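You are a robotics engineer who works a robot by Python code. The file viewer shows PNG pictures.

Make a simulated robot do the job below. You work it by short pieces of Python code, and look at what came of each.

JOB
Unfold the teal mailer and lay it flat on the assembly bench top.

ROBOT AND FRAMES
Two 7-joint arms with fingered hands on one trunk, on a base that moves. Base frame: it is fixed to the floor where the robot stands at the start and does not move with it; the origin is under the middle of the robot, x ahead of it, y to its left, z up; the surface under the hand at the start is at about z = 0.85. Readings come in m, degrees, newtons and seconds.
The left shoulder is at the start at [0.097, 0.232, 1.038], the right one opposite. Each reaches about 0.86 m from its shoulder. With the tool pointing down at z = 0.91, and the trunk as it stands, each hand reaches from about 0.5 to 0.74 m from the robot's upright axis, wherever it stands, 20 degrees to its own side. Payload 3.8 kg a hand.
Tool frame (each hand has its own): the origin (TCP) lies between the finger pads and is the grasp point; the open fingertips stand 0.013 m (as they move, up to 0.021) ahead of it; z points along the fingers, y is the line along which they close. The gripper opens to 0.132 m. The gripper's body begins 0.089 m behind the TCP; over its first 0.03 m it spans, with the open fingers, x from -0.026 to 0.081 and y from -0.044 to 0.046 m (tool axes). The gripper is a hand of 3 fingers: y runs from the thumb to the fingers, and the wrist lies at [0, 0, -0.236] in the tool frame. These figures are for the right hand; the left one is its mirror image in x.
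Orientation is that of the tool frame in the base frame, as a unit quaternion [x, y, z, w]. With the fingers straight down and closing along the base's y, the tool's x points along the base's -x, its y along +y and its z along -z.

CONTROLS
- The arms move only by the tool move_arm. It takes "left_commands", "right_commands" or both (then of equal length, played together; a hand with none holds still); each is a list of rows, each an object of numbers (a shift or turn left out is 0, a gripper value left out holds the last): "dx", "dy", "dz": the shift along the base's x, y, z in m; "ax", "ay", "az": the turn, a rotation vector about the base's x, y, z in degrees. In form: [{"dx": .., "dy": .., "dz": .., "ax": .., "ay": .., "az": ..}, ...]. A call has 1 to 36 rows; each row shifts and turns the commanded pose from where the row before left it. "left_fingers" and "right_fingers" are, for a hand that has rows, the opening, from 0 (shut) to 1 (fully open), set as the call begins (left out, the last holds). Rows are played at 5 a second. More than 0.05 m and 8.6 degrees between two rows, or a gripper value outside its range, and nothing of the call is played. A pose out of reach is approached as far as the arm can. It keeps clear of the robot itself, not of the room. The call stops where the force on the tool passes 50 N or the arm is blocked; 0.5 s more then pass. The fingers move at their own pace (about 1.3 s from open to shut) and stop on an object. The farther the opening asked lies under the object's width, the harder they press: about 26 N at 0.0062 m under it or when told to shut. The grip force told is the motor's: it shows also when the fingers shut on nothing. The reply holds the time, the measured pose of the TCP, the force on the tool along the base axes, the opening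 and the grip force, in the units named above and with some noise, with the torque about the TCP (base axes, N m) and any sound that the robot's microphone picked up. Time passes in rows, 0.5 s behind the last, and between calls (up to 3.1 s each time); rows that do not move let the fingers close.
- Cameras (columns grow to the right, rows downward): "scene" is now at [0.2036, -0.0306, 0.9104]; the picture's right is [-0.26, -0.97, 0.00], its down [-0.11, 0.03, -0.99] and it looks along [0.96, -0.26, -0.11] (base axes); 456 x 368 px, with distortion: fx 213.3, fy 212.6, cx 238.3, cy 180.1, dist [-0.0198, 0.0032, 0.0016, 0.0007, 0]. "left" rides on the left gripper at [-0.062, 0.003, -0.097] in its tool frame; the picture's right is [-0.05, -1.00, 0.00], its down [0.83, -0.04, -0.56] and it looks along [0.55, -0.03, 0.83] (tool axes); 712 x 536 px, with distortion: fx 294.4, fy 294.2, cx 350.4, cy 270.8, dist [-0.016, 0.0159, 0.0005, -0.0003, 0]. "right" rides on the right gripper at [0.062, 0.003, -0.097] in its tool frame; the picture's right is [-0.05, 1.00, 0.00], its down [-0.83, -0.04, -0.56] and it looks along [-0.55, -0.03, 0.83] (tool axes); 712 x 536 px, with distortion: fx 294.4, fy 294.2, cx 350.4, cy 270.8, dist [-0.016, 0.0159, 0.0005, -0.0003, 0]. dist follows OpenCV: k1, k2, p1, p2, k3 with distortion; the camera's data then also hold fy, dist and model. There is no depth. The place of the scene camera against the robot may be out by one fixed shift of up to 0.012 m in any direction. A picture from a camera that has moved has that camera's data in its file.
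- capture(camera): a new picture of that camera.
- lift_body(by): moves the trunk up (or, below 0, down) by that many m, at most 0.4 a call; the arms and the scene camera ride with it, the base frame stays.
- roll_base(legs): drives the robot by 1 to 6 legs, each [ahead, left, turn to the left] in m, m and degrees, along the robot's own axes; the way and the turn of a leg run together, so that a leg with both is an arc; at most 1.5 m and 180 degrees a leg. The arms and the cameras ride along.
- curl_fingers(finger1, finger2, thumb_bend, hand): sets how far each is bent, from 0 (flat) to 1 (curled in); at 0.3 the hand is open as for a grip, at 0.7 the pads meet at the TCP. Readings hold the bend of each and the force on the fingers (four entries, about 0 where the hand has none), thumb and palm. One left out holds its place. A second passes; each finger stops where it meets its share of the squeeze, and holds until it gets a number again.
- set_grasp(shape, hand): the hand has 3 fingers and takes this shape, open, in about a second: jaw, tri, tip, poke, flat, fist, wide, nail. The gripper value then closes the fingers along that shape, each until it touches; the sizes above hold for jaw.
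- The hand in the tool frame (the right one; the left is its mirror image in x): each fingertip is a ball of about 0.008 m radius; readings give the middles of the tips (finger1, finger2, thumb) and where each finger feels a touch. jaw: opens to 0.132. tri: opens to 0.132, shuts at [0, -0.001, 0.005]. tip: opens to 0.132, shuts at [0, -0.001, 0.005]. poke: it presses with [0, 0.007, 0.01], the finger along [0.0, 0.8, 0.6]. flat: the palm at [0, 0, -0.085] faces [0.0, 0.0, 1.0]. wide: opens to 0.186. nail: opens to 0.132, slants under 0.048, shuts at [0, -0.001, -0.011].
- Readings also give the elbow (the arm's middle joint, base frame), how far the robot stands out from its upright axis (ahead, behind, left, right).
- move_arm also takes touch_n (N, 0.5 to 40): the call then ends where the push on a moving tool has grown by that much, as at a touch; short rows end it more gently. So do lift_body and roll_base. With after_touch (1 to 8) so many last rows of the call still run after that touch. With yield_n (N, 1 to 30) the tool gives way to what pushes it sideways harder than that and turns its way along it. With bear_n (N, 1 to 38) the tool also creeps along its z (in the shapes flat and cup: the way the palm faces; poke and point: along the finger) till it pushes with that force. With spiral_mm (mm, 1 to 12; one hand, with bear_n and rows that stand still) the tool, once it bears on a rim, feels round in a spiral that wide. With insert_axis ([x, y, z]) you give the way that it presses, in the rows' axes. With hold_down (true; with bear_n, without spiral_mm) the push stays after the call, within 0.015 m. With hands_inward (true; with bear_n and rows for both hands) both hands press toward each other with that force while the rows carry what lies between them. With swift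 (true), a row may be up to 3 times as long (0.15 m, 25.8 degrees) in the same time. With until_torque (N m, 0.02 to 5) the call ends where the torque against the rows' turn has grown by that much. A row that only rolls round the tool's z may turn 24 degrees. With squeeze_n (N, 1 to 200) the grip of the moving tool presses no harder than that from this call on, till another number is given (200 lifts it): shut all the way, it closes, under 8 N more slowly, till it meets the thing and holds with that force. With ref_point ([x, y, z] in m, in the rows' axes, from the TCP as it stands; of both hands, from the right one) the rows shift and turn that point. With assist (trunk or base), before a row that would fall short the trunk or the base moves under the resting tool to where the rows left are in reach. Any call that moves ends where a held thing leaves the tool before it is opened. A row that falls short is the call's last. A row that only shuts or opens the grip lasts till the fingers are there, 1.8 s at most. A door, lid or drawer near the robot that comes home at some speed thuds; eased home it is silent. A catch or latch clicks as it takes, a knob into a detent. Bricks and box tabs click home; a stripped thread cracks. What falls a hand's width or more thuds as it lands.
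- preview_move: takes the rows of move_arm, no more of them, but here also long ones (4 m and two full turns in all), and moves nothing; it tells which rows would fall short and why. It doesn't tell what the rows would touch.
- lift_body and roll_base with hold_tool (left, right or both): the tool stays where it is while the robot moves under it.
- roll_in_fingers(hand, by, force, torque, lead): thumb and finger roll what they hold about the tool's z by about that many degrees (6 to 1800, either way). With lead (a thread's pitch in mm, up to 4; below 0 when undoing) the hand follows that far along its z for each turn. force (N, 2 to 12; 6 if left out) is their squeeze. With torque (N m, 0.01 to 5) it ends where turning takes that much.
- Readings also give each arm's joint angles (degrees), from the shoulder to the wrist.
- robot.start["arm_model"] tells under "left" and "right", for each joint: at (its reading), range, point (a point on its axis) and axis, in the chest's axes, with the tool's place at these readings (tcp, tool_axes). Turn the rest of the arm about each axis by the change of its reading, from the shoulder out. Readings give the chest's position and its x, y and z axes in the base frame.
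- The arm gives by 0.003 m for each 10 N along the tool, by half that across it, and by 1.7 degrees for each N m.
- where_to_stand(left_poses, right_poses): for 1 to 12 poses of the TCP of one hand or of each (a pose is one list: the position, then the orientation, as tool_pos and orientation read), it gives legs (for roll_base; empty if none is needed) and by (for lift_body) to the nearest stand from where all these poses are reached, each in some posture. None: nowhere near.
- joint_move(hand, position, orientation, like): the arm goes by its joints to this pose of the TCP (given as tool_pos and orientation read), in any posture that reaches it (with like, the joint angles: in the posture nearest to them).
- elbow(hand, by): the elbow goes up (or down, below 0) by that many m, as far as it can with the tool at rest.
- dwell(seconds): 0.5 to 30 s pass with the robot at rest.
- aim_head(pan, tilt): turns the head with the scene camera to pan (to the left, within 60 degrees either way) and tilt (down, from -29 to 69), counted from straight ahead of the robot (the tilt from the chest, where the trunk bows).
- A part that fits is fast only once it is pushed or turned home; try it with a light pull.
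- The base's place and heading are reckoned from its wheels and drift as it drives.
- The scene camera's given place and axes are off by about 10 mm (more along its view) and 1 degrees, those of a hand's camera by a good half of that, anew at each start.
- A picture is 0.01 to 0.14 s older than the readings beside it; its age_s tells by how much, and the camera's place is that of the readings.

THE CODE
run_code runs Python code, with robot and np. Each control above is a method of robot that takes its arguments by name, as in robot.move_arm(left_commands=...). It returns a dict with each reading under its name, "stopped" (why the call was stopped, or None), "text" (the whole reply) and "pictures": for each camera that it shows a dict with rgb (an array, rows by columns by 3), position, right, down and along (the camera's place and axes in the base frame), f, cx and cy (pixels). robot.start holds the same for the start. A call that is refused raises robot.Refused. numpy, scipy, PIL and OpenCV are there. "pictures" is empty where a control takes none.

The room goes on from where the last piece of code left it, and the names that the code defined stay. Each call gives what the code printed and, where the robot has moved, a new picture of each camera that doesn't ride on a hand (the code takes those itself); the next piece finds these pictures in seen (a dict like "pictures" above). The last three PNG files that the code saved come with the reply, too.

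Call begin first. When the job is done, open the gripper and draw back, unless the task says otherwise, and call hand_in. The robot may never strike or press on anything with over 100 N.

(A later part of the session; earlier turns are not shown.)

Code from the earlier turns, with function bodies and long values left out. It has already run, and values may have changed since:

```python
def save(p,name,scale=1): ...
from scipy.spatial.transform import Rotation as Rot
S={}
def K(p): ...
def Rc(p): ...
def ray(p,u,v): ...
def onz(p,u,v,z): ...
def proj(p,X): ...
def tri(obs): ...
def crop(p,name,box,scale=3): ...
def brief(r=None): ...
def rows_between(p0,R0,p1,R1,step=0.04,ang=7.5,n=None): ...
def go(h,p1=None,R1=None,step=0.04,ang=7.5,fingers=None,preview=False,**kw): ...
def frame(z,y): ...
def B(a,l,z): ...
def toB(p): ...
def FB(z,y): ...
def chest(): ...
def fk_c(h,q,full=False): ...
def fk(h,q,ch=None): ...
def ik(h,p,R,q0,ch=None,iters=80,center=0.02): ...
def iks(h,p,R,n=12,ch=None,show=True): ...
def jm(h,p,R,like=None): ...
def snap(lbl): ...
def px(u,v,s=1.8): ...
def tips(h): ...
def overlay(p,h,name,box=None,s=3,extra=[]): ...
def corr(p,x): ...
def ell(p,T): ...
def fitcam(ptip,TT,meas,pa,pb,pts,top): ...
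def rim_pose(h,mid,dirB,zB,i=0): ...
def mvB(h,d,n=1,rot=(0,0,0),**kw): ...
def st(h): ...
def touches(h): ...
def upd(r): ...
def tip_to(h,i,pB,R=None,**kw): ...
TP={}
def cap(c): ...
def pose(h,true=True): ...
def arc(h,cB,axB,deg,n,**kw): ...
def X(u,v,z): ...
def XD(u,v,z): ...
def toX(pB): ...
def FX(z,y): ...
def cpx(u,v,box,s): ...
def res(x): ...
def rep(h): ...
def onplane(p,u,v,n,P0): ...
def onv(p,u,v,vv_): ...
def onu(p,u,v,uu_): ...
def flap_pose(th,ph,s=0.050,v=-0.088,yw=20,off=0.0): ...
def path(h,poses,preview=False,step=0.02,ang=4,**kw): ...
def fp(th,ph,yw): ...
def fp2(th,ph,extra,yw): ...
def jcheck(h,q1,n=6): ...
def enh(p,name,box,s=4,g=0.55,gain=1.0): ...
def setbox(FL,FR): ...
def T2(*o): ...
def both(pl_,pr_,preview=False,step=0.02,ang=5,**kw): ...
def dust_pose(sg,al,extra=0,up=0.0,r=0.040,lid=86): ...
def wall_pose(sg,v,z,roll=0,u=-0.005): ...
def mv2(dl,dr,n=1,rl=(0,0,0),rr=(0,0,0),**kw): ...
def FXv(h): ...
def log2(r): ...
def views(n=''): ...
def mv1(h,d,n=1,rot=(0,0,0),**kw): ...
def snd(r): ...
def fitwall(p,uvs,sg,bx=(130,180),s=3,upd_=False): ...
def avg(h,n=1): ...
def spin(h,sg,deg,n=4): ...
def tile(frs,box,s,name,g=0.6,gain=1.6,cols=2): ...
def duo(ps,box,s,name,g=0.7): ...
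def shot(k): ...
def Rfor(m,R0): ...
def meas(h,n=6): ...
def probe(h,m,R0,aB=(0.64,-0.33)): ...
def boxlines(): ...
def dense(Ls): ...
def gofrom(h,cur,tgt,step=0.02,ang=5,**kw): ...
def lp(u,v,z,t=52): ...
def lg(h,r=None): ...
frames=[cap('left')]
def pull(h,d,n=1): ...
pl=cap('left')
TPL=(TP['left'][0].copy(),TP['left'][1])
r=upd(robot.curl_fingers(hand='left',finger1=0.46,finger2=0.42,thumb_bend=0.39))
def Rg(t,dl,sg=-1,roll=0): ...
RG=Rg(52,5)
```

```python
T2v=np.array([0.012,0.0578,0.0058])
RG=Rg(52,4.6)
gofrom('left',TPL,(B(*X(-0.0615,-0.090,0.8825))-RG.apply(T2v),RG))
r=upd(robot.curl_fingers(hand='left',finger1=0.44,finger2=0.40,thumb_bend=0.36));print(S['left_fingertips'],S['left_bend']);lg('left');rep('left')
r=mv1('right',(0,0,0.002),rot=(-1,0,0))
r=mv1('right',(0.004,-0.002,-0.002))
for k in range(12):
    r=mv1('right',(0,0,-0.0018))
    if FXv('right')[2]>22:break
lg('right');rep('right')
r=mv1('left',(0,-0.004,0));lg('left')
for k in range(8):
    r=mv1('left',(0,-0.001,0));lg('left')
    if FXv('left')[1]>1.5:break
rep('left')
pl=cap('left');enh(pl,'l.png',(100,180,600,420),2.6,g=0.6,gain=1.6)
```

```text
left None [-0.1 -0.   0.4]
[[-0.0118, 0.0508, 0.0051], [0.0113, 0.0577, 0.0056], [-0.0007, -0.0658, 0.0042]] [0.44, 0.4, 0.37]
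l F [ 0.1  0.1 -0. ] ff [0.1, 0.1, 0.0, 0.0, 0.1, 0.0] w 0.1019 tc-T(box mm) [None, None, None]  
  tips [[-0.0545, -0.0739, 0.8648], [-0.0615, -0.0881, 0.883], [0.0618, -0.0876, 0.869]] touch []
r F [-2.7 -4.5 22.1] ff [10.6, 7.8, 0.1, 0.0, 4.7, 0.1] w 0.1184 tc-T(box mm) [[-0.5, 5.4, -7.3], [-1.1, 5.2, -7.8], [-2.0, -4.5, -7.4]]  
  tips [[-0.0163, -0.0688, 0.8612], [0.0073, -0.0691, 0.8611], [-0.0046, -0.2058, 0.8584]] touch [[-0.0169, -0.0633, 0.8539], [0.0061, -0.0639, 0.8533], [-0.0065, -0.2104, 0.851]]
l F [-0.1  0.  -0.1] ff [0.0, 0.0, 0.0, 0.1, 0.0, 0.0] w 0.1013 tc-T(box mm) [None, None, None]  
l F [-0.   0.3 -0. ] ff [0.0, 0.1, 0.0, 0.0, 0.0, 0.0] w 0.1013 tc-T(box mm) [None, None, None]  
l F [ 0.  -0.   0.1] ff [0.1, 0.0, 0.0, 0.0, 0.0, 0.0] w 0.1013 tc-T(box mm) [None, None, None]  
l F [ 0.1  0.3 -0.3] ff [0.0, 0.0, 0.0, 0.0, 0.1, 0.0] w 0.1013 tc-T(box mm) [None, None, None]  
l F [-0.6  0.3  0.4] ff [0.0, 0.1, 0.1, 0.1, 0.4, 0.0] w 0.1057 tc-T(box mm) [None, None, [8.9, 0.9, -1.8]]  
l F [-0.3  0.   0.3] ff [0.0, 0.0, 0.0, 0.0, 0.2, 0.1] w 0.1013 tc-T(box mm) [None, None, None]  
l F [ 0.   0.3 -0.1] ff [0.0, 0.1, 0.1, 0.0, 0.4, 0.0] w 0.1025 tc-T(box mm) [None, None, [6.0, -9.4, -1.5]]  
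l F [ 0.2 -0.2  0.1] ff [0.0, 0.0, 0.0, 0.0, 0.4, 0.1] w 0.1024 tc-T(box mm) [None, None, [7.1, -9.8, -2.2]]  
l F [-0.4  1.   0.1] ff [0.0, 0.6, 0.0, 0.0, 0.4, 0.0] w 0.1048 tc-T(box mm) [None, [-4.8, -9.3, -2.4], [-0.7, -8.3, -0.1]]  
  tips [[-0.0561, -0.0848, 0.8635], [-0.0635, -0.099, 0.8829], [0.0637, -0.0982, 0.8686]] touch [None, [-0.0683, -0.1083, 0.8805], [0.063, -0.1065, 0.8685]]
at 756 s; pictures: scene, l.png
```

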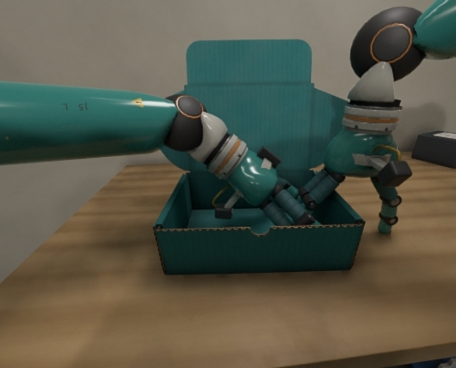

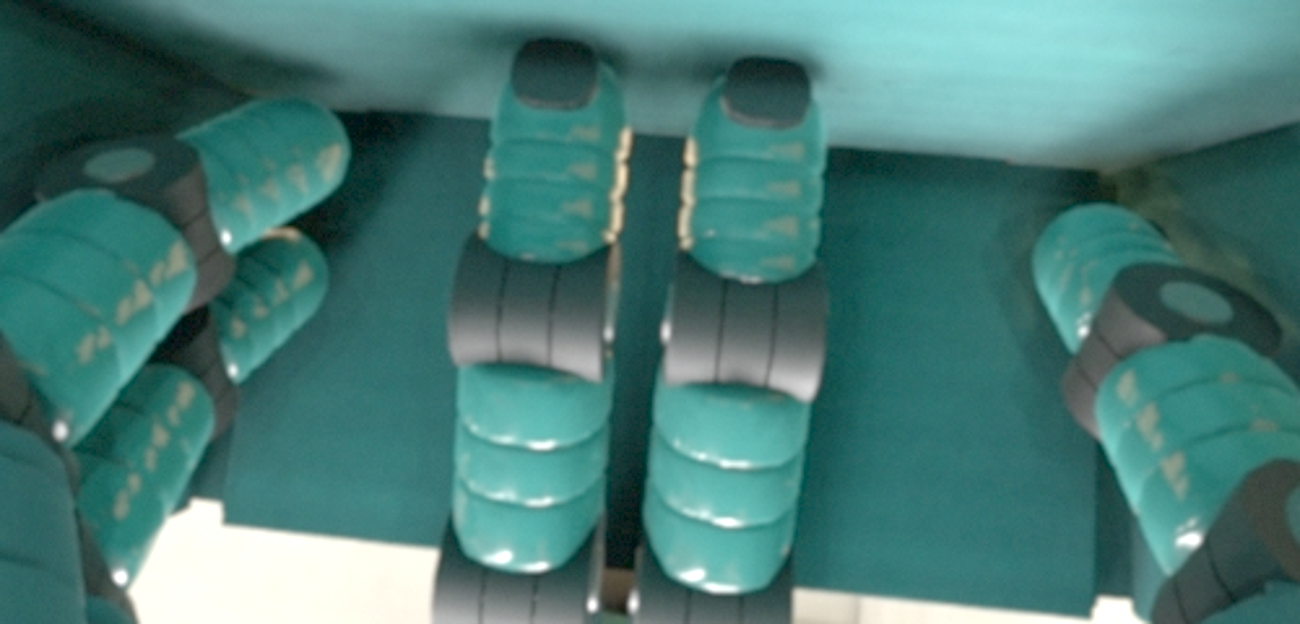

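```python
r=mv1('right',(0,-0.001,0.0045),rot=(-4,0,0));lg('right');rep('right')
r=mv1('left',(-0.0015,0,0));lg('left')
r=upd(robot.curl_fingers(hand='left',finger2=0.395,thumb_bend=0.34));lg('left');print(S['left_fingertips'])
r=mv1('left',(-0.0015,0,0));lg('left')
for k in range(3):
    r=mv1('left',(0,-0.001,0));lg('left')
    if FXv('left')[1]>3.5:break
rep('left');print(S['left_fingertips'])
pl=cap('left');enh(pl,'l.png',(100,180,600,420),2.6,g=0.6,gain=1.6)
```

```text
r F [-2.4 -2.  17.3] ff [4.1, 13.6, 0.0, 0.0, 0.1, 0.1] w 0.1185 tc-T(box mm) [[-1.9, 4.0, -8.1], [-2.2, 5.9, -8.3], None]  
  tips [[-0.0157, -0.0689, 0.8616], [0.0082, -0.0691, 0.8617], [-0.005, -0.2063, 0.8678]] touch [[-0.0176, -0.0649, 0.8535], [0.0061, -0.0632, 0.8535], None]
l F [-0.1  2.6 -0.2] ff [0.1, 0.7, 0.1, 0.0, 2.3, 0.1] w 0.1033 tc-T(box mm) [None, [-4.1, -8.7, -1.4], [0.2, -7.8, 0.7]]  
l F [-1.9  2.5  0.5] ff [0.0, 1.3, 0.0, 0.0, 4.8, 0.0] w 0.1074 tc-T(box mm) [None, [-15.5, 17.3, 12.6], [5.9, -0.5, -1.4]]  
[[-0.0118, 0.0508, 0.0051], [0.0116, 0.056, 0.003], [0.0, -0.0709, 0.0043]]
l F [0.4 2.4 1.6] ff [0.1, 1.1, 0.0, 0.1, 1.4, 0.0] w 0.1053 tc-T(box mm) [None, [-11.3, 18.0, 12.3], [0.1, -7.6, -0.2]]  
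l F [1.3 2.1 0.1] ff [0.0, 3.9, 0.0, 0.1, 3.0, 0.1] w 0.1077 tc-T(box mm) [None, [-14.8, 17.6, 11.9], [9.2, 2.8, -3.1]]  
l F [0.4 2.9 0.1] ff [0.1, 3.9, 0.0, 0.0, 3.4, 0.0] w 0.1077 tc-T(box mm) [None, [-15.3, 17.2, 11.1], [8.4, 0.9, -2.5]]  
l F [2.1 6.2 0.6] ff [0.0, 5.1, 0.0, 0.0, 3.6, 0.0] w 0.105 tc-T(box mm) [None, [-4.9, -7.7, -1.4], [-1.3, -7.1, -0.7]]  
  tips [[-0.0573, -0.0853, 0.8659], [-0.0627, -0.1006, 0.8838], [0.0622, -0.1006, 0.8699]] touch [None, [-0.0676, -0.1082, 0.8825], [0.061, -0.1077, 0.8692]]
[[-0.0118, 0.0508, 0.0051], [0.0118, 0.056, 0.0064], [0.0002, -0.0691, 0.006]]
at 763 s; pictures: scene, l.png
```

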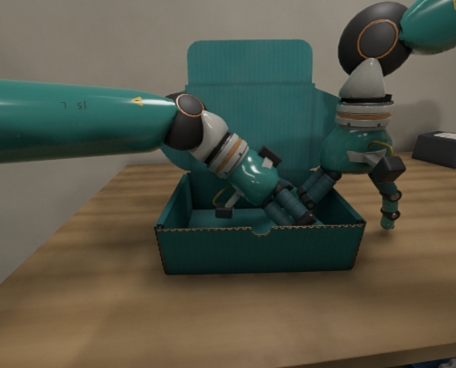

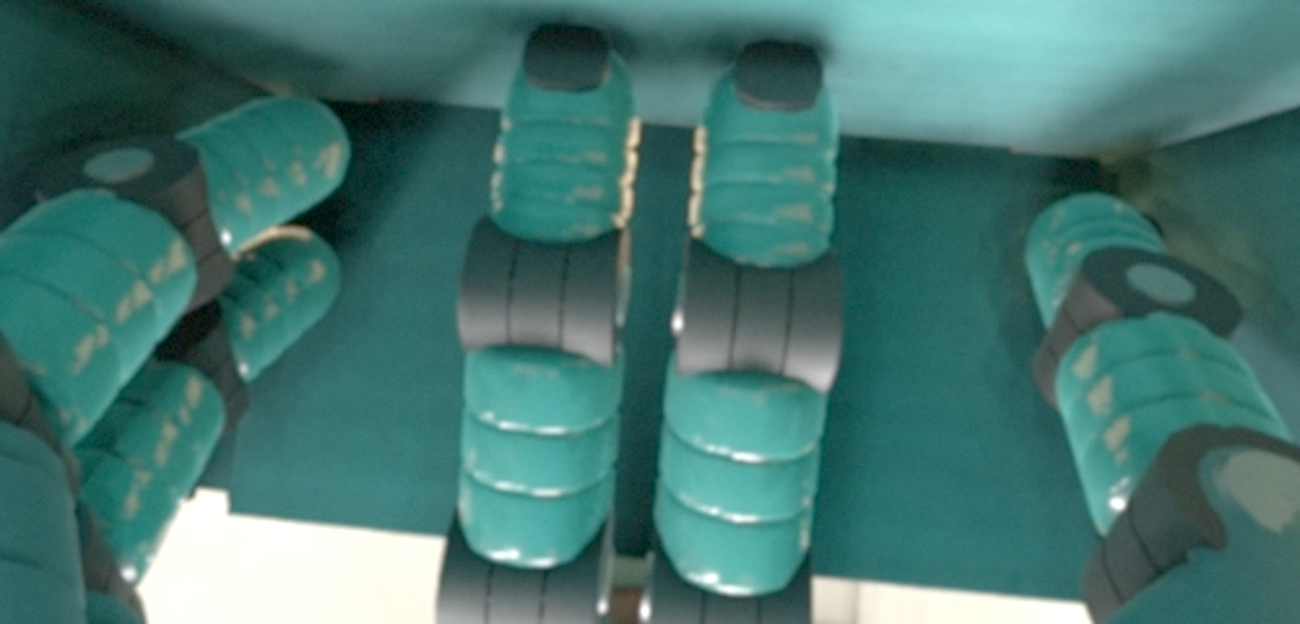

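```python
r=mv1('left',(0.002,0.002,0));lg('left')
r=upd(robot.curl_fingers(hand='left',finger2=0.37,thumb_bend=0.355));lg('left');print(S['left_fingertips'])
for k in range(4):
    r=mv1('left',(0,-0.001,0));lg('left')
    if FXv('left')[1]>4.5:break
rep('left');print(S['left_fingertips'])
pl=cap('left');enh(pl,'l.png',(100,180,600,420),2.6,g=0.6,gain=1.6)
```

```text
l F [-0.1  3.5 -0.1] ff [0.0, 3.8, 0.1, 0.1, 6.8, 0.1] w 0.1069 tc-T(box mm) [None, [-14.2, 16.5, 11.8], [6.2, -0.2, -2.5]]  
l F [ 2.3  2.4 -0.9] ff [0.1, 2.4, 0.1, 0.0, 2.6, 0.1] w 0.1049 tc-T(box mm) [None, [-13.1, 17.1, 11.3], [9.9, 17.3, 12.4]]  
[[-0.0118, 0.0508, 0.0051], [0.0125, 0.0596, 0.0031], [-0.0003, -0.0688, 0.003]]
l F [2.4 3.2 0.9] ff [0.0, 4.3, 0.0, 0.0, 3.8, 0.1] w 0.1043 tc-T(box mm) [None, [-11.6, 18.2, 11.3], [1.2, -6.0, -1.4]]  
l F [3.3 4.4 1.7] ff [0.1, 4.5, 0.0, 0.1, 4.1, 0.0] w 0.1043 tc-T(box mm) [None, [-12.3, 17.5, 12.1], [1.1, -6.5, -1.6]]  
l F [2.6 5.6 0.7] ff [0.1, 4.4, 0.1, 0.1, 4.5, 0.0] w 0.1042 tc-T(box mm) [None, [-12.2, 17.7, 10.9], [0.9, -6.6, -1.3]]  
  tips [[-0.0544, -0.0862, 0.8649], [-0.0661, -0.0987, 0.8861], [0.064, -0.0995, 0.8701]] touch [None, [-0.0783, -0.081, 0.897], [0.0649, -0.1061, 0.8688]]
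[[-0.0118, 0.0508, 0.0051], [0.0126, 0.0626, 0.0026], [0.0001, -0.0679, 0.0038]]
at 767 s; pictures: scene, l.png
```

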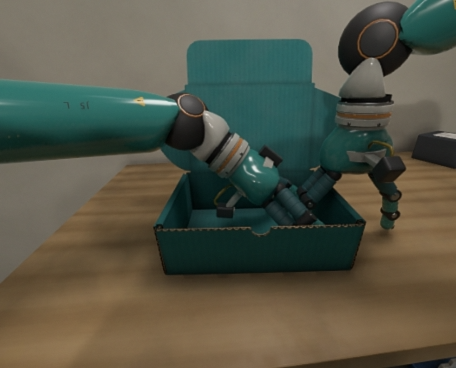

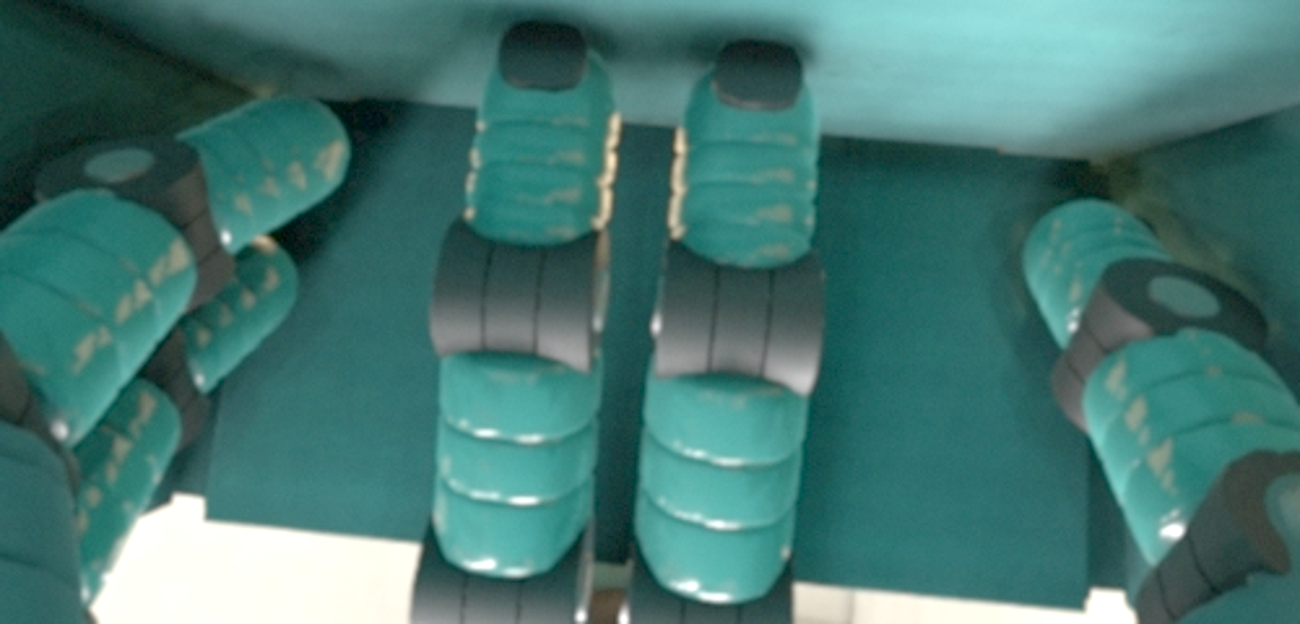

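```python
r=mv1('left',(0.001,0,0),rot=(0,0,0.7));lg('left')
for k in range(5):
    r=mv1('left',(0.0012,0,0));lg('left');print('    ',S['left_fingertips'][1:])
    if FXv('left')[0]<-3:break
rep('left')
```

```text
l F [-0.   7.1  2.3] ff [0.0, 7.0, 0.0, 0.0, 5.3, 0.0] w 0.1048 tc-T(box mm) [None, [-4.1, -9.8, -2.1], [5.4, -1.7, -2.7]]  
l F [-2.5  9.6  2.8] ff [0.0, 6.7, 0.0, 0.0, 6.3, 0.0] w 0.1054 tc-T(box mm) [None, [-5.1, -8.8, -1.4], [5.7, -2.9, -1.0]]  
     [[0.0123, 0.0604, 0.005], [-0.0006, -0.0687, 0.0045]]
l F [-3.2  5.3  1.5] ff [0.0, 3.4, 0.1, 0.0, 4.3, 0.0] w 0.1025 tc-T(box mm) [None, [-6.0, -9.1, -0.6], [9.4, 17.7, 12.3]]  
     [[0.0111, 0.0601, 0.0021], [0.0002, -0.0664, 0.004]]
  tips [[-0.0514, -0.0883, 0.8656], [-0.0603, -0.0997, 0.8859], [0.0657, -0.1005, 0.8705]] touch [None, [-0.0663, -0.1087, 0.8852], [0.0751, -0.0828, 0.8828]]
at 770 s; pictures: scene
```

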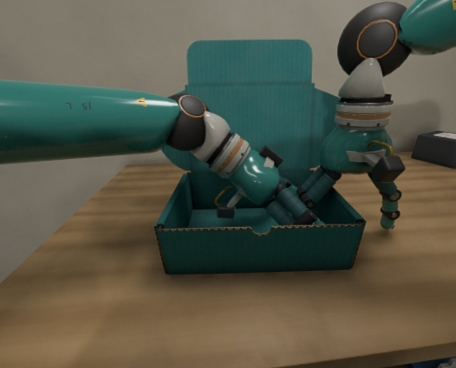

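```python
r=mv1('left',(-0.001,0.005,0));lg('left')
r=upd(robot.curl_fingers(hand='left',finger2=0.345,thumb_bend=0.375));lg('left');print(S['left_fingertips'])
r=mv1('left',(-0.001,0,0));lg('left');rep('left')
for k in range(7):
    r=mv1('left',(0,-0.001,0));lg('left')
    if FXv('left')[1]>4.5:break
rep('left');print(S['left_fingertips'])
pl=cap('left');pr=cap('right');enh(pl,'l.png',(100,180,600,420),2.6,g=0.6,gain=1.6);enh(pr,'r.png',(400,0,712,480),2.2,g=0.6,gain=1.6)
```

```text
l F [-1.6 -0.5  0.2] ff [0.0, 2.8, 0.0, 0.1, 5.8, 0.0] w 0.1057 tc-T(box mm) [None, [-13.7, 16.4, 11.8], [8.7, 3.5, -2.5]]  
l F [ 0.6 -1.3 -0.1] ff [0.1, 4.3, 0.0, 0.0, 0.1, 0.0] w 0.1001 tc-T(box mm) [None, [-9.3, 18.0, 12.8], None]  
[[-0.0118, 0.0508, 0.0051], [0.0122, 0.0671, 0.0044], [-0.0003, -0.0643, 0.004]]
l F [ 4.4 -0.5  0. ] ff [0.0, 6.3, 0.0, 0.0, 3.0, 0.0] w 0.1031 tc-T(box mm) [None, [-9.6, 17.4, 13.2], [9.1, 16.8, 12.0]]  
  tips [[-0.0512, -0.0839, 0.864], [-0.066, -0.0972, 0.8842], [0.0668, -0.0965, 0.8672]] touch [None, [-0.0756, -0.0797, 0.8974], [0.0759, -0.0796, 0.8792]]
l F [ 4.2  1.5 -0.1] ff [0.0, 7.5, 0.1, 0.0, 3.4, 0.0] w 0.1022 tc-T(box mm) [None, [-10.6, 16.7, 13.8], [8.7, 17.7, 11.2]]  
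l F [4.1 2.3 0.9] ff [0.0, 7.5, 0.1, 0.0, 4.2, 0.0] w 0.1019 tc-T(box mm) [None, [-10.1, 17.5, 13.0], [9.2, 17.7, 11.3]]  
l F [ 3.2  3.  -0.2] ff [0.0, 7.3, 0.0, 0.1, 4.2, 0.0] w 0.1015 tc-T(box mm) [None, [-9.9, 17.1, 11.7], [10.0, 17.2, 11.2]]  
l F [ 4.8  5.  -0.6] ff [0.0, 8.2, 0.0, 0.1, 3.8, 0.1] w 0.1017 tc-T(box mm) [None, [-9.7, 16.8, 12.5], [10.1, 16.4, 11.6]]  
  tips [[-0.0517, -0.0863, 0.8654], [-0.0674, -0.0986, 0.8865], [0.0642, -0.099, 0.8691]] touch [None, [-0.0771, -0.0817, 0.8989], [0.0743, -0.0827, 0.8808]]
[[-0.0118, 0.0508, 0.0051], [0.0122, 0.0669, 0.0027], [0.0001, -0.0653, 0.0049]]
at 777 s; pictures: scene, l.png, r.png
```

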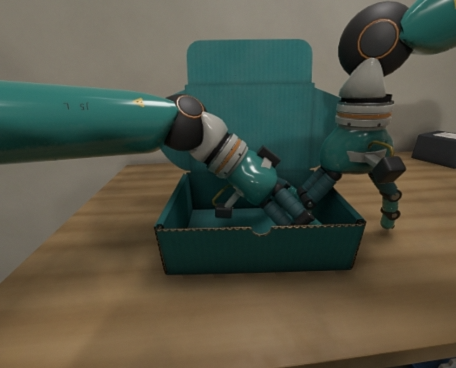

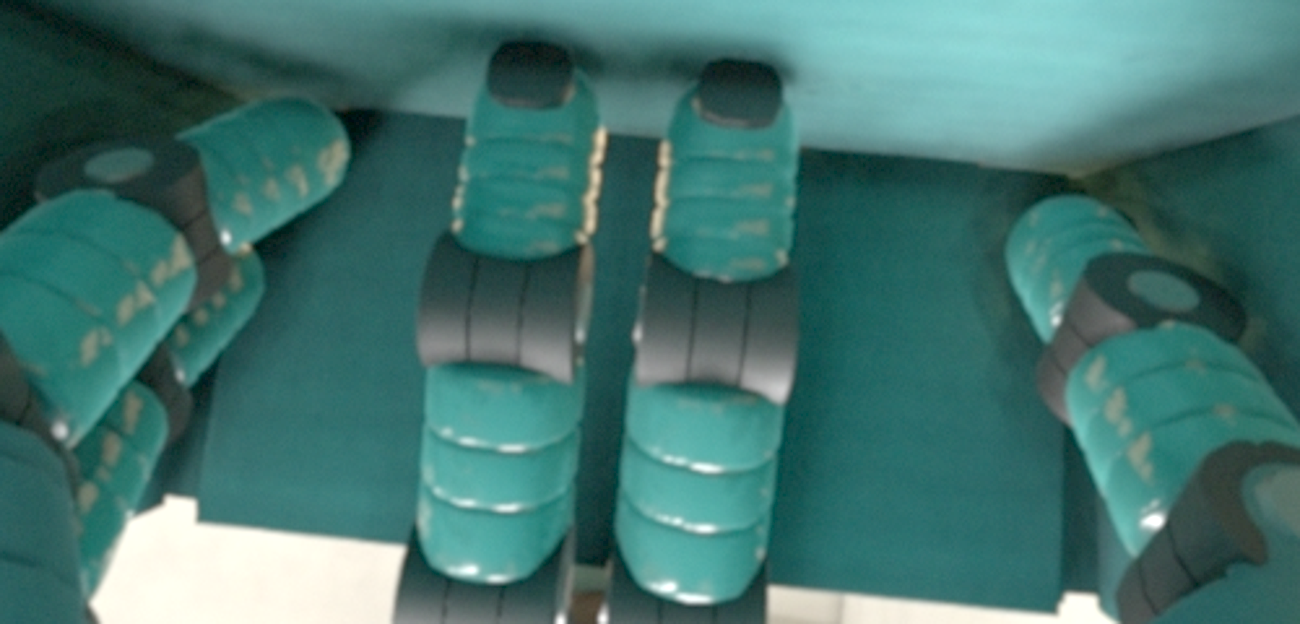

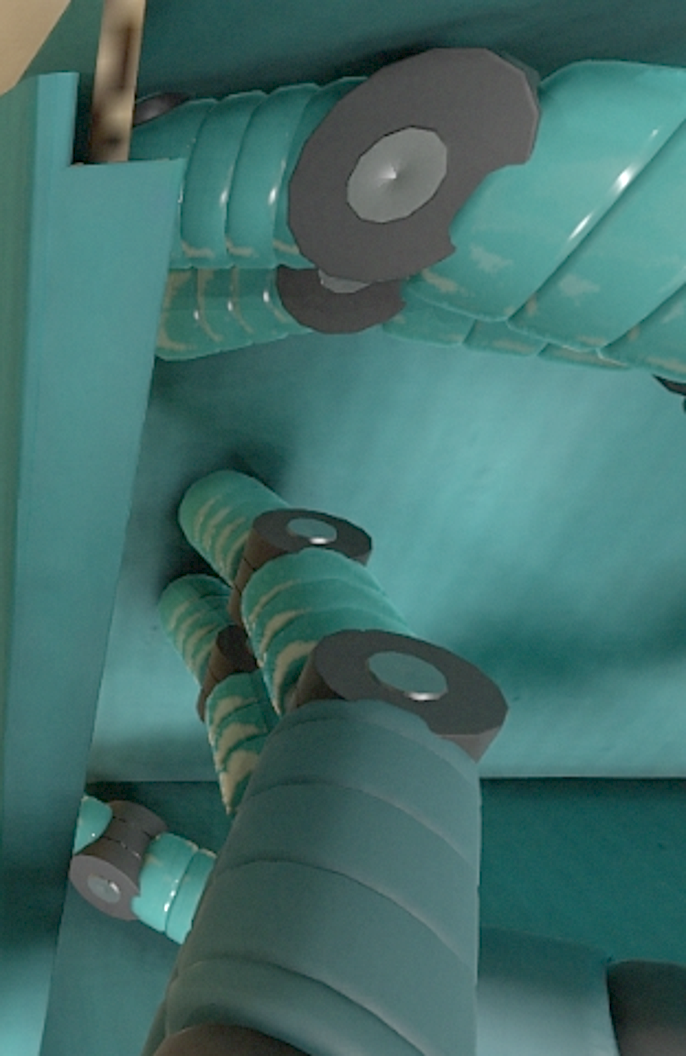

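```python
for k in range(3):
    r=mv1('left',(0.0003,-0.001,0));lg('left')
    if FXv('left')[1]>8:break
rep('left')
r=mv1('left',(0.0015,0,0));lg('left')
r=upd(robot.curl_fingers(hand='left',thumb_bend=0.52));lg('left',r);print(S['left_fingertips'],S['left_bend'],S['left_grip_force']);rep('left')
```

```text
l F [ 4.1  5.4 -0.1] ff [0.1, 8.6, 0.1, 0.0, 4.8, 0.1] w 0.1017 tc-T(box mm) [None, [-10.2, 17.7, 12.1], [10.1, 16.8, 11.7]]  
l F [2.2 3.8 0.7] ff [0.0, 9.5, 0.1, 0.0, 24.8, 0.0] w 0.1023 tc-T(box mm) [None, [-10.9, 16.4, 12.5], [4.3, -9.8, -0.6]]  
l F [2.9 4.8 0.6] ff [0.0, 3.1, 0.1, 0.1, 3.9, 0.0] w 0.1 tc-T(box mm) [None, [-10.0, 17.2, 13.4], [0.7, -9.3, -0.7]]  
  tips [[-0.0519, -0.0894, 0.865], [-0.067, -0.1022, 0.8848], [0.0636, -0.1004, 0.87]] touch [None, [-0.077, -0.085, 0.8982], [0.0643, -0.1097, 0.8693]]
l F [-0.4  5.4  0.6] ff [0.0, 2.8, 0.0, 0.0, 6.1, 0.1] w 0.0998 tc-T(box mm) [None, [-12.7, 16.3, 12.1], [1.6, -8.0, -0.7]]  
l F [2.8 4.6 0.6] ff [0.0, 1.1, 0.1, 0.0, 13.0, 0.0] w 0.0966 tc-T(box mm) [None, [-0.6, -6.6, -0.5], [3.9, -10.6, -2.1]]  []
[[-0.0118, 0.0508, 0.0051], [0.0126, 0.0677, 0.0034], [0.0002, -0.0603, 0.0044]] [0.44, 0.34, 0.38] 7.2
  tips [[-0.0489, -0.0903, 0.8637], [-0.0654, -0.1035, 0.8846], [0.0622, -0.1008, 0.8689]] touch [None, [-0.0661, -0.1101, 0.8841], [0.0661, -0.1115, 0.8668]]
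at 782 s; pictures: scene
```

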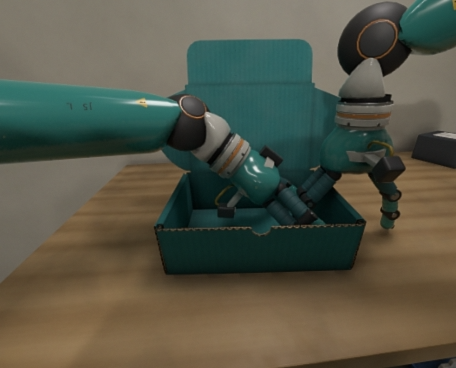

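```python
for k in range(5):
    r=mv1('left',(0.0015,0,0));lg('left');print('    ',S['left_fingertips'][1:],S['left_bend'],S['left_grip_force'])
    if FXv('left')[0]<-5 or r['stopped']:break
rep('left');lg('right')
```

```text
l F [1.7 5.4 1.3] ff [0.0, 2.3, 0.0, 0.0, 14.6, 0.0] w 0.0965 tc-T(box mm) [None, [-1.8, -6.9, -0.7], [4.1, -10.0, -1.9]]  
     [[0.0118, 0.0666, 0.0035], [0.0002, -0.0603, 0.0044]] [0.44, 0.34, 0.38] 8.8
l F [-0.9  5.9  1.7] ff [0.0, 2.8, 0.1, 0.0, 17.4, 0.1] w 0.0964 tc-T(box mm) [None, [-1.2, -7.7, -0.1], [4.3, -9.3, -1.9]]  
     [[0.0115, 0.0684, 0.0035], [0.0002, -0.0603, 0.0044]] [0.44, 0.34, 0.38] 9.7
l F [-2.7  6.1  1. ] ff [0.1, 3.1, 0.1, 0.0, 16.0, 0.0] w 0.0951 tc-T(box mm) [None, [-3.7, -7.7, -1.5], [2.2, -8.6, 0.1]]  
     [[0.0123, 0.069, 0.002], [0.0001, -0.0593, 0.0064]] [0.44, 0.33, 0.38] 9.6
l F [-4.9  6.2  0.1] ff [0.0, 4.4, 0.0, 0.0, 21.1, 0.0] w 0.0952 tc-T(box mm) [None, [-3.1, -7.4, -0.4], [3.1, -9.0, -1.4]]  
     [[0.0121, 0.0692, 0.003], [0.0001, -0.0593, 0.0064]] [0.44, 0.33, 0.38] 12.7
l F [-7.3  6.3  0.3] ff [0.1, 8.7, 0.1, 0.1, 24.9, 0.0] w 0.0944 tc-T(box mm) [None, [-2.9, -6.7, -1.3], [15.0, 42.2, 33.4]]  
     [[0.012, 0.0688, 0.0034], [-0.0004, -0.0581, 0.0054]] [0.44, 0.33, 0.38] 16.7
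  tips [[-0.046, -0.0885, 0.8637], [-0.0638, -0.1011, 0.8841], [0.0627, -0.1005, 0.8681]] touch [None, [-0.0667, -0.1078, 0.8828], [0.0777, -0.0583, 0.9015]]
r F [ 1.1 -3.7 17.8] ff [5.8, 12.6, 0.0, 0.1, 0.0, 0.0] w 0.1198 tc-T(box mm) [[-3.7, 4.7, -7.5], [-3.6, 5.5, -6.1], None]
at 787 s; pictures: scene
```

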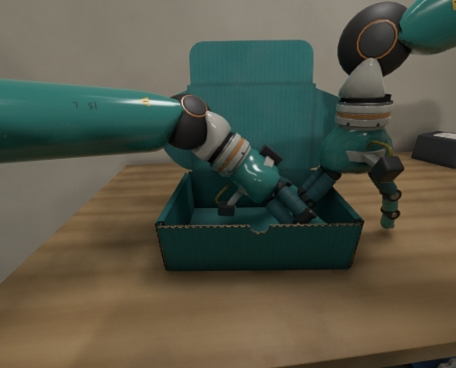

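```python
r=mv1('left',(-0.002,0,0));lg('left')
r=upd(robot.move_arm(left_commands=[{}]*4,left_fingers=0.55));lg('left',r);print('    ',S['left_fingertips'],S['left_bend'],S['left_grip_force'])
for k in range(10):
    if FXv('right')[2]>34:break
    r=mv1('right',(0,-0.0003,-0.0018))
lg('right');lg('left');rep('left')
```

```text
l F [-4.4  6.8  1.6] ff [0.0, 9.2, 0.0, 0.0, 17.6, 0.1] w 0.0951 tc-T(box mm) [None, [-3.3, -7.0, -1.0], [3.1, -8.0, -1.8]]  
l F [-4.8  6.3  0.7] ff [0.0, 16.0, 0.0, 0.0, 50.7, 0.1] w 0.083 tc-T(box mm) [None, [-4.0, -7.9, -1.3], [6.6, -10.0, -0.8]]  []
     [[-0.0127, 0.0247, 0.0027], [0.0125, 0.0679, 0.004], [0.0, -0.0578, 0.005]] [0.6, 0.34, 0.46] 25.7
r F [-2.2 -8.5 36.3] ff [22.5, 13.5, 0.1, 0.0, 0.1, 0.0] w 0.1188 tc-T(box mm) [[-3.4, 6.5, -7.0], [-3.3, 6.1, -6.9], None]  
l F [-1.1  5.2  0.2] ff [0.1, 16.9, 0.1, 0.0, 47.8, 0.1] w 0.0825 tc-T(box mm) [None, [-3.1, -6.8, -1.8], [4.5, -9.9, -1.3]]  
  tips [[-0.0201, -0.0882, 0.8637], [-0.0633, -0.1014, 0.8844], [0.0633, -0.1005, 0.869]] touch [None, [-0.0664, -0.1081, 0.8826], [0.0678, -0.1104, 0.8676]]
at 795 s; pictures: scene
```

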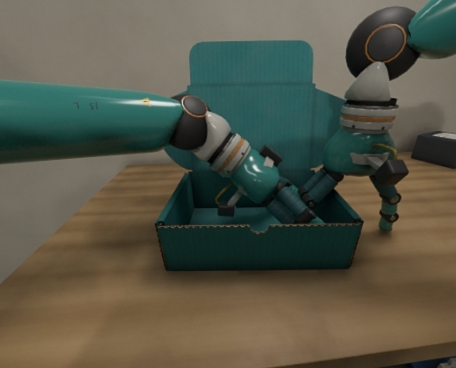

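```python
def Fb(h): return toX(toB(S[h+'_wrist_force'])+X(0,0,0)).round(1)
frames=[cap('left')];dz=-0.0006
for k in range(12):
    r=pull('left',(0,0.0025,dz));F=Fb('left')
    print(k,F,S['left_finger forces'],S['left_grip_width'],'R',Fb('right'),r['stopped'],snd(r))
    dz=np.clip(-0.0006+0.0003*(F[2]-0.16*F[1]),-0.002,0.001)
    frames.append(cap('left'))
    if r['stopped'] or snd(r) or S['left_finger forces'][4]<3 or F[1]<-30:break
tile(frames[-4:],(100,180,600,420),1.4,'l.png')
```

```text
0 [-1.   1.4 -0.1] [0.2, 16.2, 0.1, 0.0, 47.6, 0.0] 0.0825 R [-2.3 -6.3 35.1] None []
1 [ 1.4 -2.9  1.9] [0.1, 15.4, 0.0, 0.0, 45.6, 0.1] 0.0825 R [-1.7 -8.7 35.8] None []
2 [ 2.2 -6.7 -0.5] [0.0, 15.8, 0.0, 0.1, 44.8, 0.0] 0.0831 R [-2.4 -6.5 35.2] None []
3 [ 2.6 -7.4  0.9] [0.0, 15.3, 0.1, 0.1, 41.2, 0.1] 0.0832 R [-1.5 -5.1 34. ] None []
4 [ 2.9 -9.2  0.9] [0.0, 15.3, 0.0, 0.0, 40.0, 0.0] 0.0832 R [-2.6 -3.2 34.6] None []
5 [  2.8 -12.3   0.9] [0.0, 14.9, 0.0, 0.0, 39.2, 0.0] 0.0831 R [-2.9 -0.6 34.2] None []
6 [  3.5 -13.4  -0.5] [0.0, 14.8, 0.0, 0.0, 37.9, 0.0] 0.0831 R [-2.6  2.1 32.3] None []
7 [  4.9 -13.7   0. ] [0.1, 14.5, 0.0, 0.0, 37.1, 0.0] 0.0834 R [-3.2  1.8 31.8] None []
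8 [  6.1 -16.7   0.4] [0.0, 14.7, 0.0, 0.1, 36.9, 0.1] 0.0835 R [-2.8  6.4 30.8] None []
9 [  3.6 -19.4   0.5] [0.0, 14.4, 0.0, 0.1, 38.4, 0.1] 0.0835 R [-3.1  9.  29.7] None []
10 [ 0.3  0.1 -0.5] [0.0, 0.1, 0.0, 0.0, 0.0, 0.1] 0.075 R [0.5 1.7 7.6] stopped in row 1 (left hand): the held thing left the tool; the commanded pose is now the measured one []
at 803 s; pictures: scene, l.png
```

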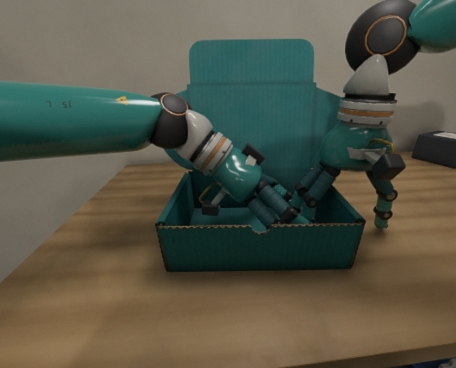

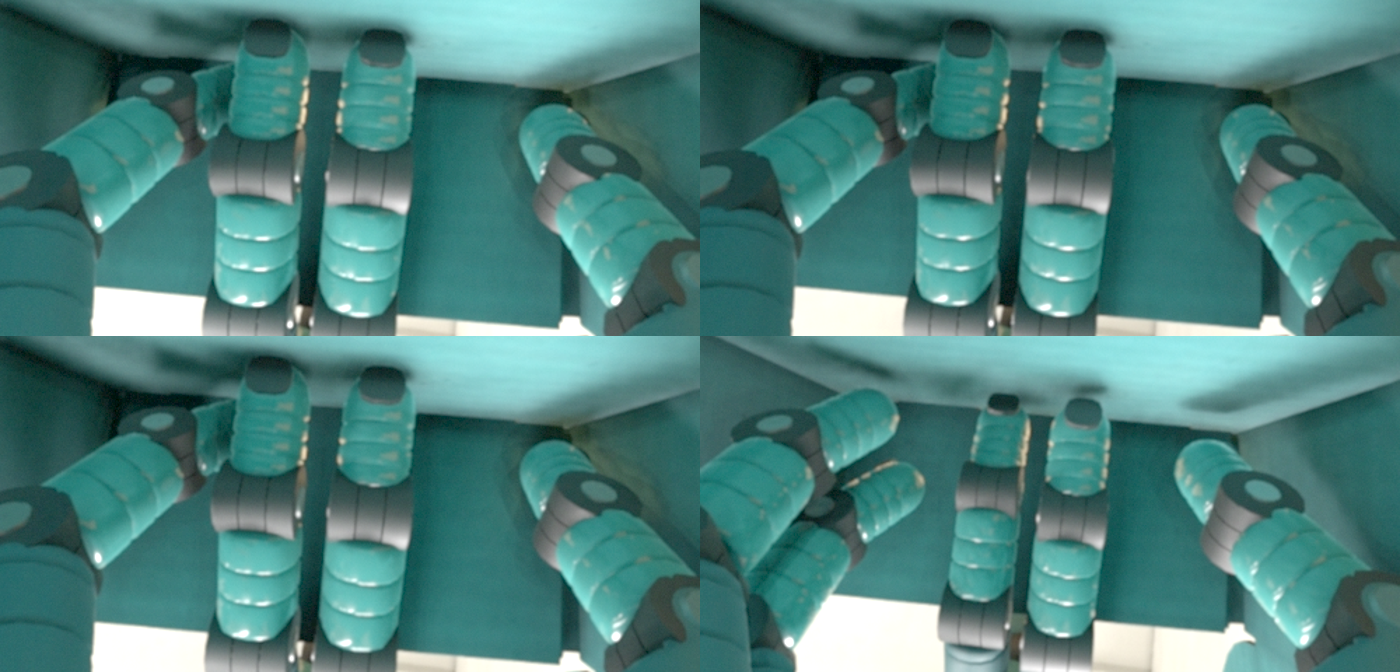

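```python
lg('right');rep('right');rep('left')
r=mv1('right',(0,0,0.008));lg('right')
r=upd(robot.move_arm(right_commands=[{}]*3,right_fingers=0.85));lg('right')
r=mv1('right',(0,0.0,0.09),n=5);lg('right')
r=mv1('right',(-0.02,-0.06,0.06),n=3)
r=mv1('left',(-0.008,0.015,0.07),n=4);lg('left')
pl=cap('left');TPL=(TP['left'][0].copy(),TP['left'][1]);pr=cap('right');save(pl,'l.png',1.6);save(pr,'r.png',1.6)
```

```text
r F [-2.2 -8.5 36.3] ff [7.0, 0.0, 0.0, 0.0, 0.0, 0.1] w 0.1135 tc-T(box mm) [[-1.8, 3.4, -9.1], None, None] stopped in row 1 (left hand): the held thing left the tool; the commanded pose is now the measured one 
  tips [[-0.0133, -0.0871, 0.8565], [0.0117, -0.0734, 0.8585], [-0.0017, -0.2001, 0.8609]] touch [[-0.0151, -0.0837, 0.8474], None, None]
  tips [[-0.0452, -0.0639, 0.866], [-0.0391, -0.0795, 0.8836], [0.0488, -0.0764, 0.8694]] touch []
r F [-0.  -0.2  0.3] ff [0.1, 0.1, 0.0, 0.0, 0.0, 0.0] w 0.1189 tc-T(box mm) [None, None, None]  
r F [ 0.1 -0.   0. ] ff [0.0, 0.0, 0.1, 0.1, 0.0, 0.1] w 0.11 tc-T(box mm) [None, None, None]  
r F [-0.  -0.4  0.2] ff [0.0, 0.0, 0.0, 0.0, 0.1, 0.0] w 0.11 tc-T(box mm) [None, None, None]  
l F [0.  0.  0.1] ff [0.0, 0.0, 0.0, 0.1, 0.1, 0.0] w 0.0735 tc-T(box mm) [None, None, None]
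at 811 s; pictures: scene, l.png, r.png
```

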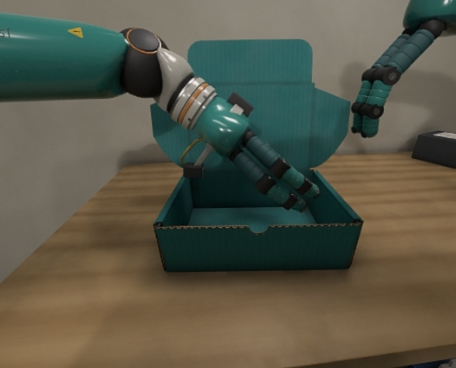

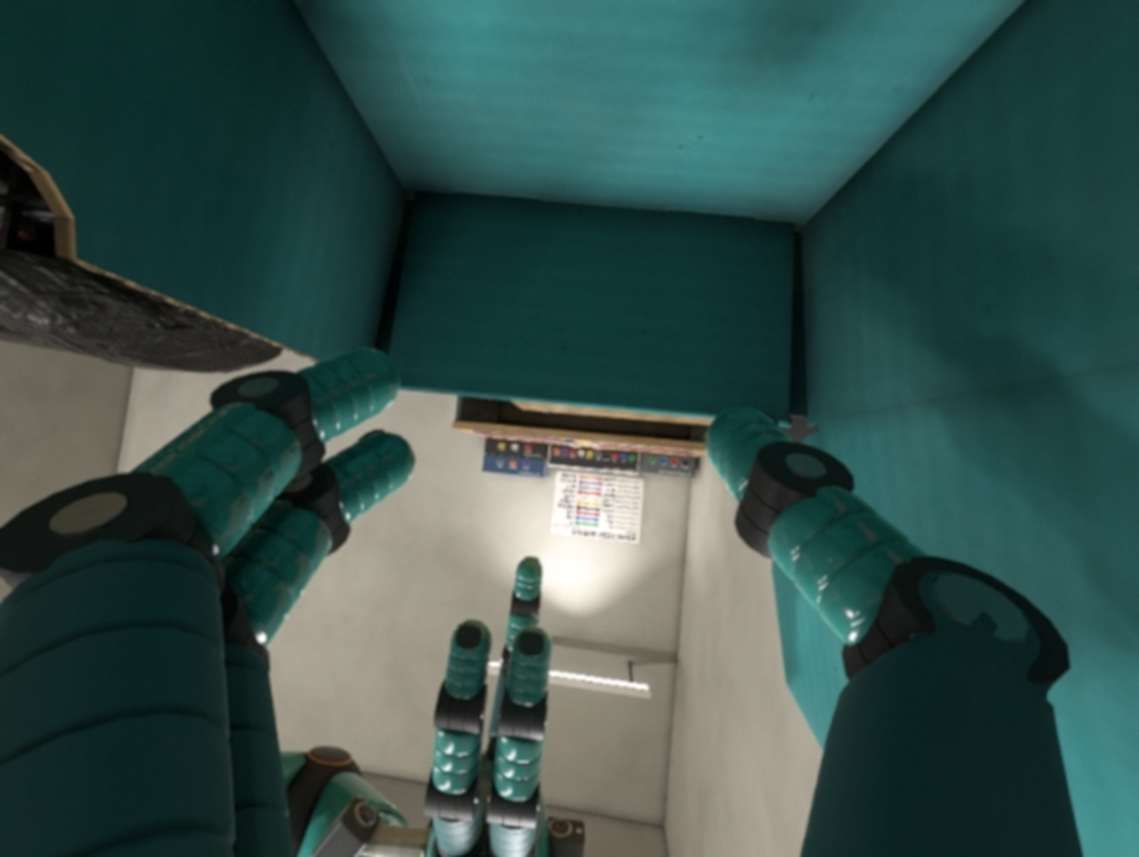

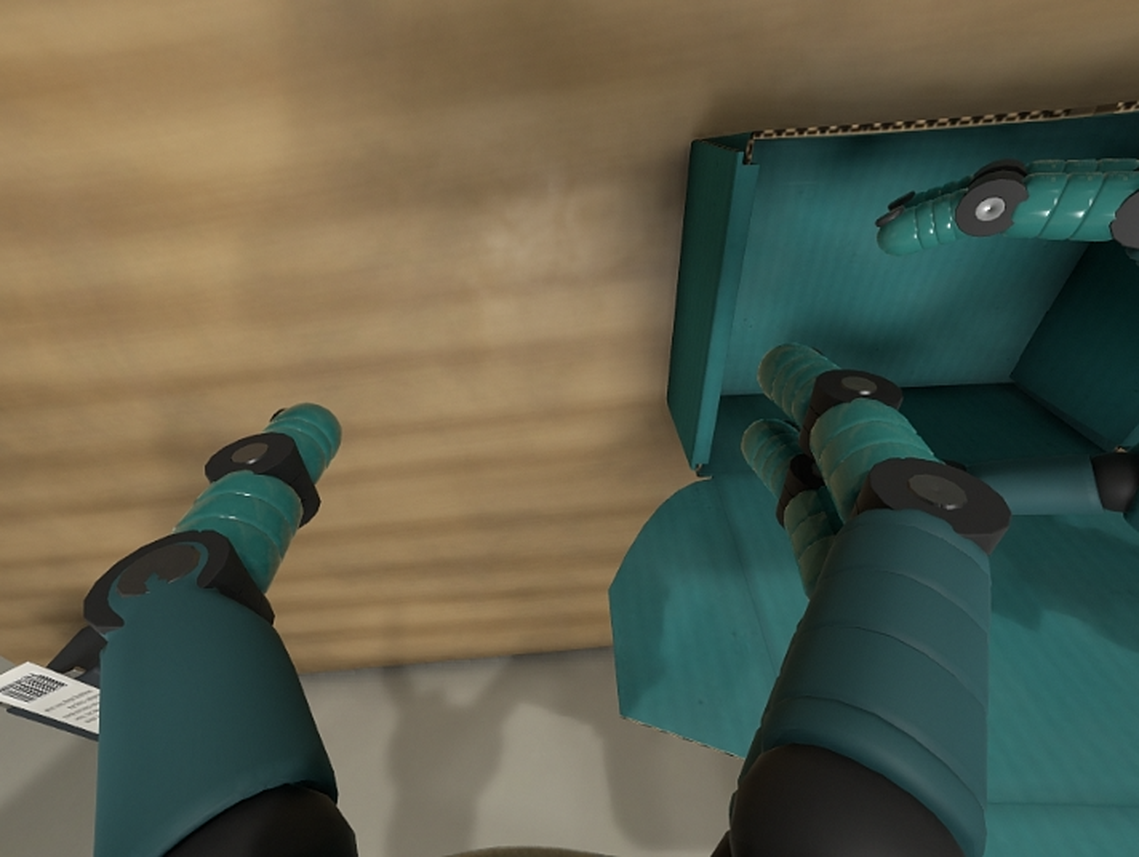

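```python
def Rhook(t,g,rho=0,sg=-1):
    t,g,rho=np.radians([t,g,rho]);z0=np.array([0,sg*np.sin(t),-np.cos(t)]);w=np.array([0,sg*np.cos(t),np.sin(t)])
    y=np.array([-1.,0,0])*np.cos(g)-w*np.sin(g)
    Q=Rot.from_rotvec(np.array([0,1.,0])*rho)   # top of hand leans back (+u)
    return FX(Q.apply(z0),Q.apply(y))
RK=Rhook(35,22,3);Tt=np.array([0,-0.068,0.004])
def tob(v): return toX(toB(v)+X(0,0,0))
for nm,a in dict(f1=[-0.012,0.007,0],f2=[0.012,0.007,0],knuckle=[0,-0.067,-0.018],nailtip=[0.005,-0.0733,0.0132],nailtip2=[-0.005,-0.0733,0.0132],root=[0.005,-0.0767,0.004],root2=[-0.005,-0.0767,0.004],palm=[0,0,-0.09],wrist=[0,0,-0.236],cam=[-0.062,0,-0.097]).items():
    print(nm,np.round(1000*tob(RK.apply(np.array(a)-Tt)),1))
pK=B(*X(0.065,-0.0995,0.877))-RK.apply(Tt)
print(ik('left',pK,RK,S['left_joint angles']))
a=np.radians(18);RP=FX([np.sin(a),0,-np.cos(a)],[-np.cos(a),0,-np.sin(a)])
pP=B(*X(-0.076,-0.012,0.868))-RP.apply([0,0,0.005])
iks('right',pP,RP)
```

```text
f1 [-66.   34.4 -15.8]
f2 [-74.3  16.2  -2.6]
knuckle [ 0.  12.9 17.8]
nailtip [  2.8 -10.7  -3.9]
nailtip2 [ 6.3 -3.1 -9.4]
root [ 6.4 -6.5  4.2]
root2 [ 9.9  1.1 -1.3]
palm [-59.7  74.8  65.6]
wrist [-53.4 158.5 185. ]
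cam [-37.9 125.9  37.2]
(array([ 83.6471,  21.6887, -76.2367,  68.9393, -76.7317,  53.2282,
        29.1145]), np.float64(3.46864270794608e-06), np.float64(44.68873521609105))
right [  94.   44.  -94.  121. -117.   74.  106.] margin 23 elbow [ 0.5658 -0.3461  1.2019]
right [ 92.  45. -91. 121.  63. -76. -75.] margin 23 elbow [ 0.5646 -0.3497  1.1917]
at 811 s; pictures: none, as the robot has not moved
```

```python
r=upd(robot.curl_fingers(hand='left',finger1=0.95,finger2=0.95,thumb_bend=0.345));r=upd(robot.dwell(seconds=1));print(S['left_fingertips'],S['left_bend'])
RK=Rhook(38,22,3)
def kp(u,v,z,R=None):
    R=RK if R is None else R
    return B(*X(u,v,z))-R.apply(Tt),R
path('left',[kp(0.045,-0.06,0.95),kp(0.048,-0.075,0.89)],touch_n=3)
rep('left')
pl=cap('left');TPL=(TP['left'][0].copy(),TP['left'][1]);overlay(pl,'left','l.png',s=1.8,extra=dense(boxlines()[2:3]))
```

```text
[[-0.0122, -0.0207, -0.0349], [0.0118, -0.0214, -0.0347], [0.0003, -0.0694, 0.0042]] [0.95, 0.95, 0.32]
  err [ 0.0006 -0.0003  0.0003] aerr 0.3 [80.5, 28.3, -73.8, 78.8, -78.9, 51.8, 31.7]
left stop None B [ 0.6957 -0.1165  0.8801] F [-0.6  0.2  0.4] ff [0.0, 0.1, 0.1, 0.0, 0.0, 0.0] w 0.048 {}
  tips [[0.01, -0.0284, 0.9053], [0.0023, -0.0464, 0.9194], [0.0498, -0.0759, 0.8908]] touch []
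at 818 s; pictures: scene, l.png
```

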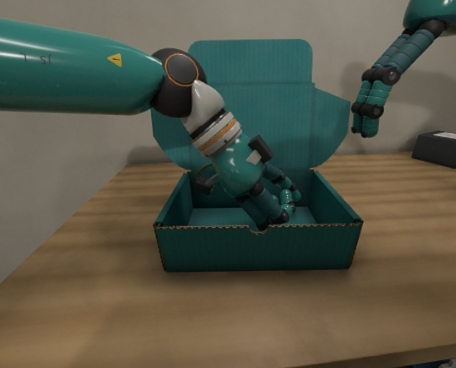

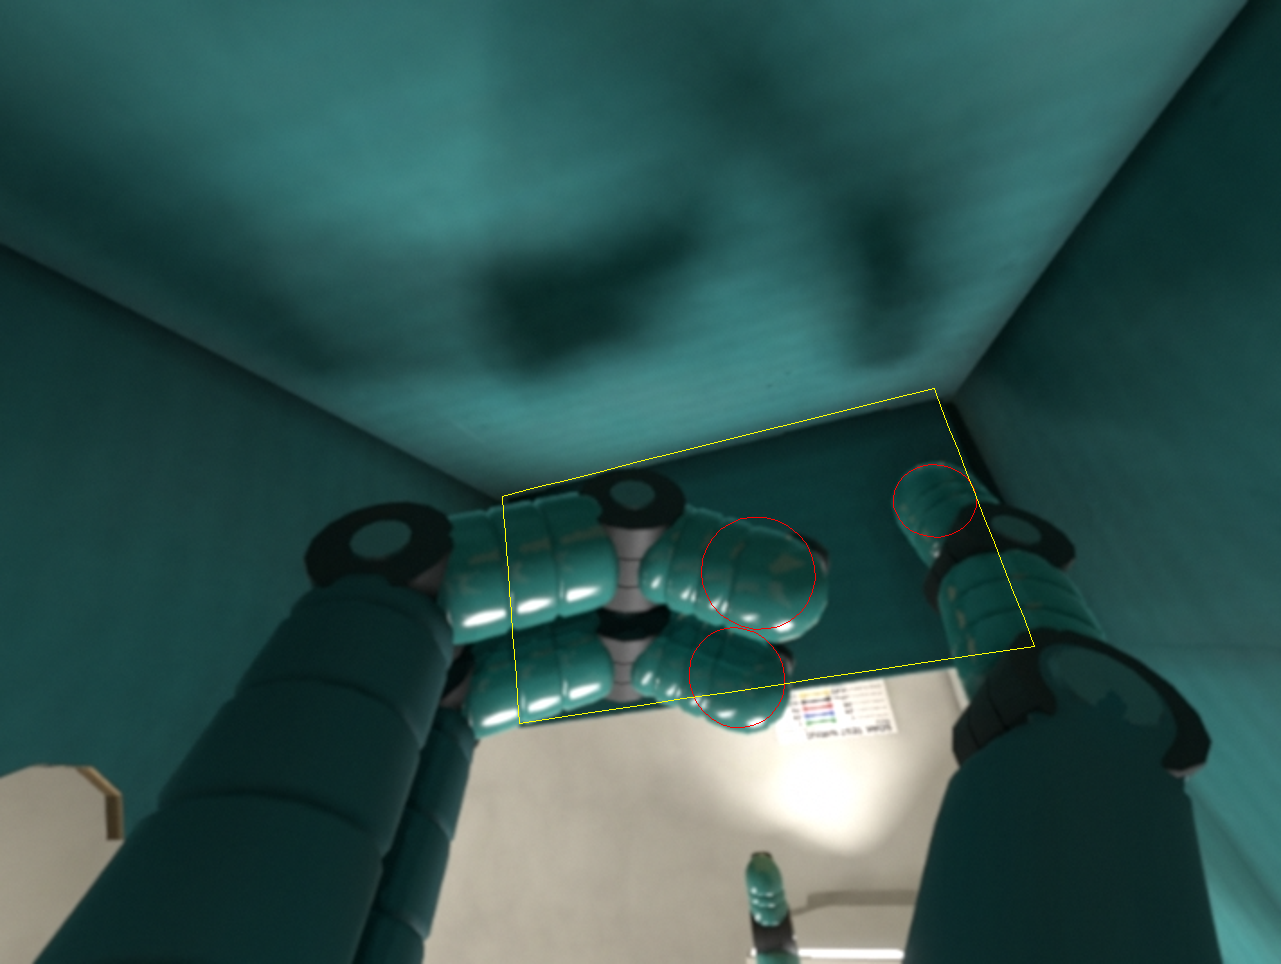

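```python
enh(pl,'l.png',(260,190,620,410),3.5,g=0.55,gain=2.2)
```

```text
at 818 s; pictures: l.png
```

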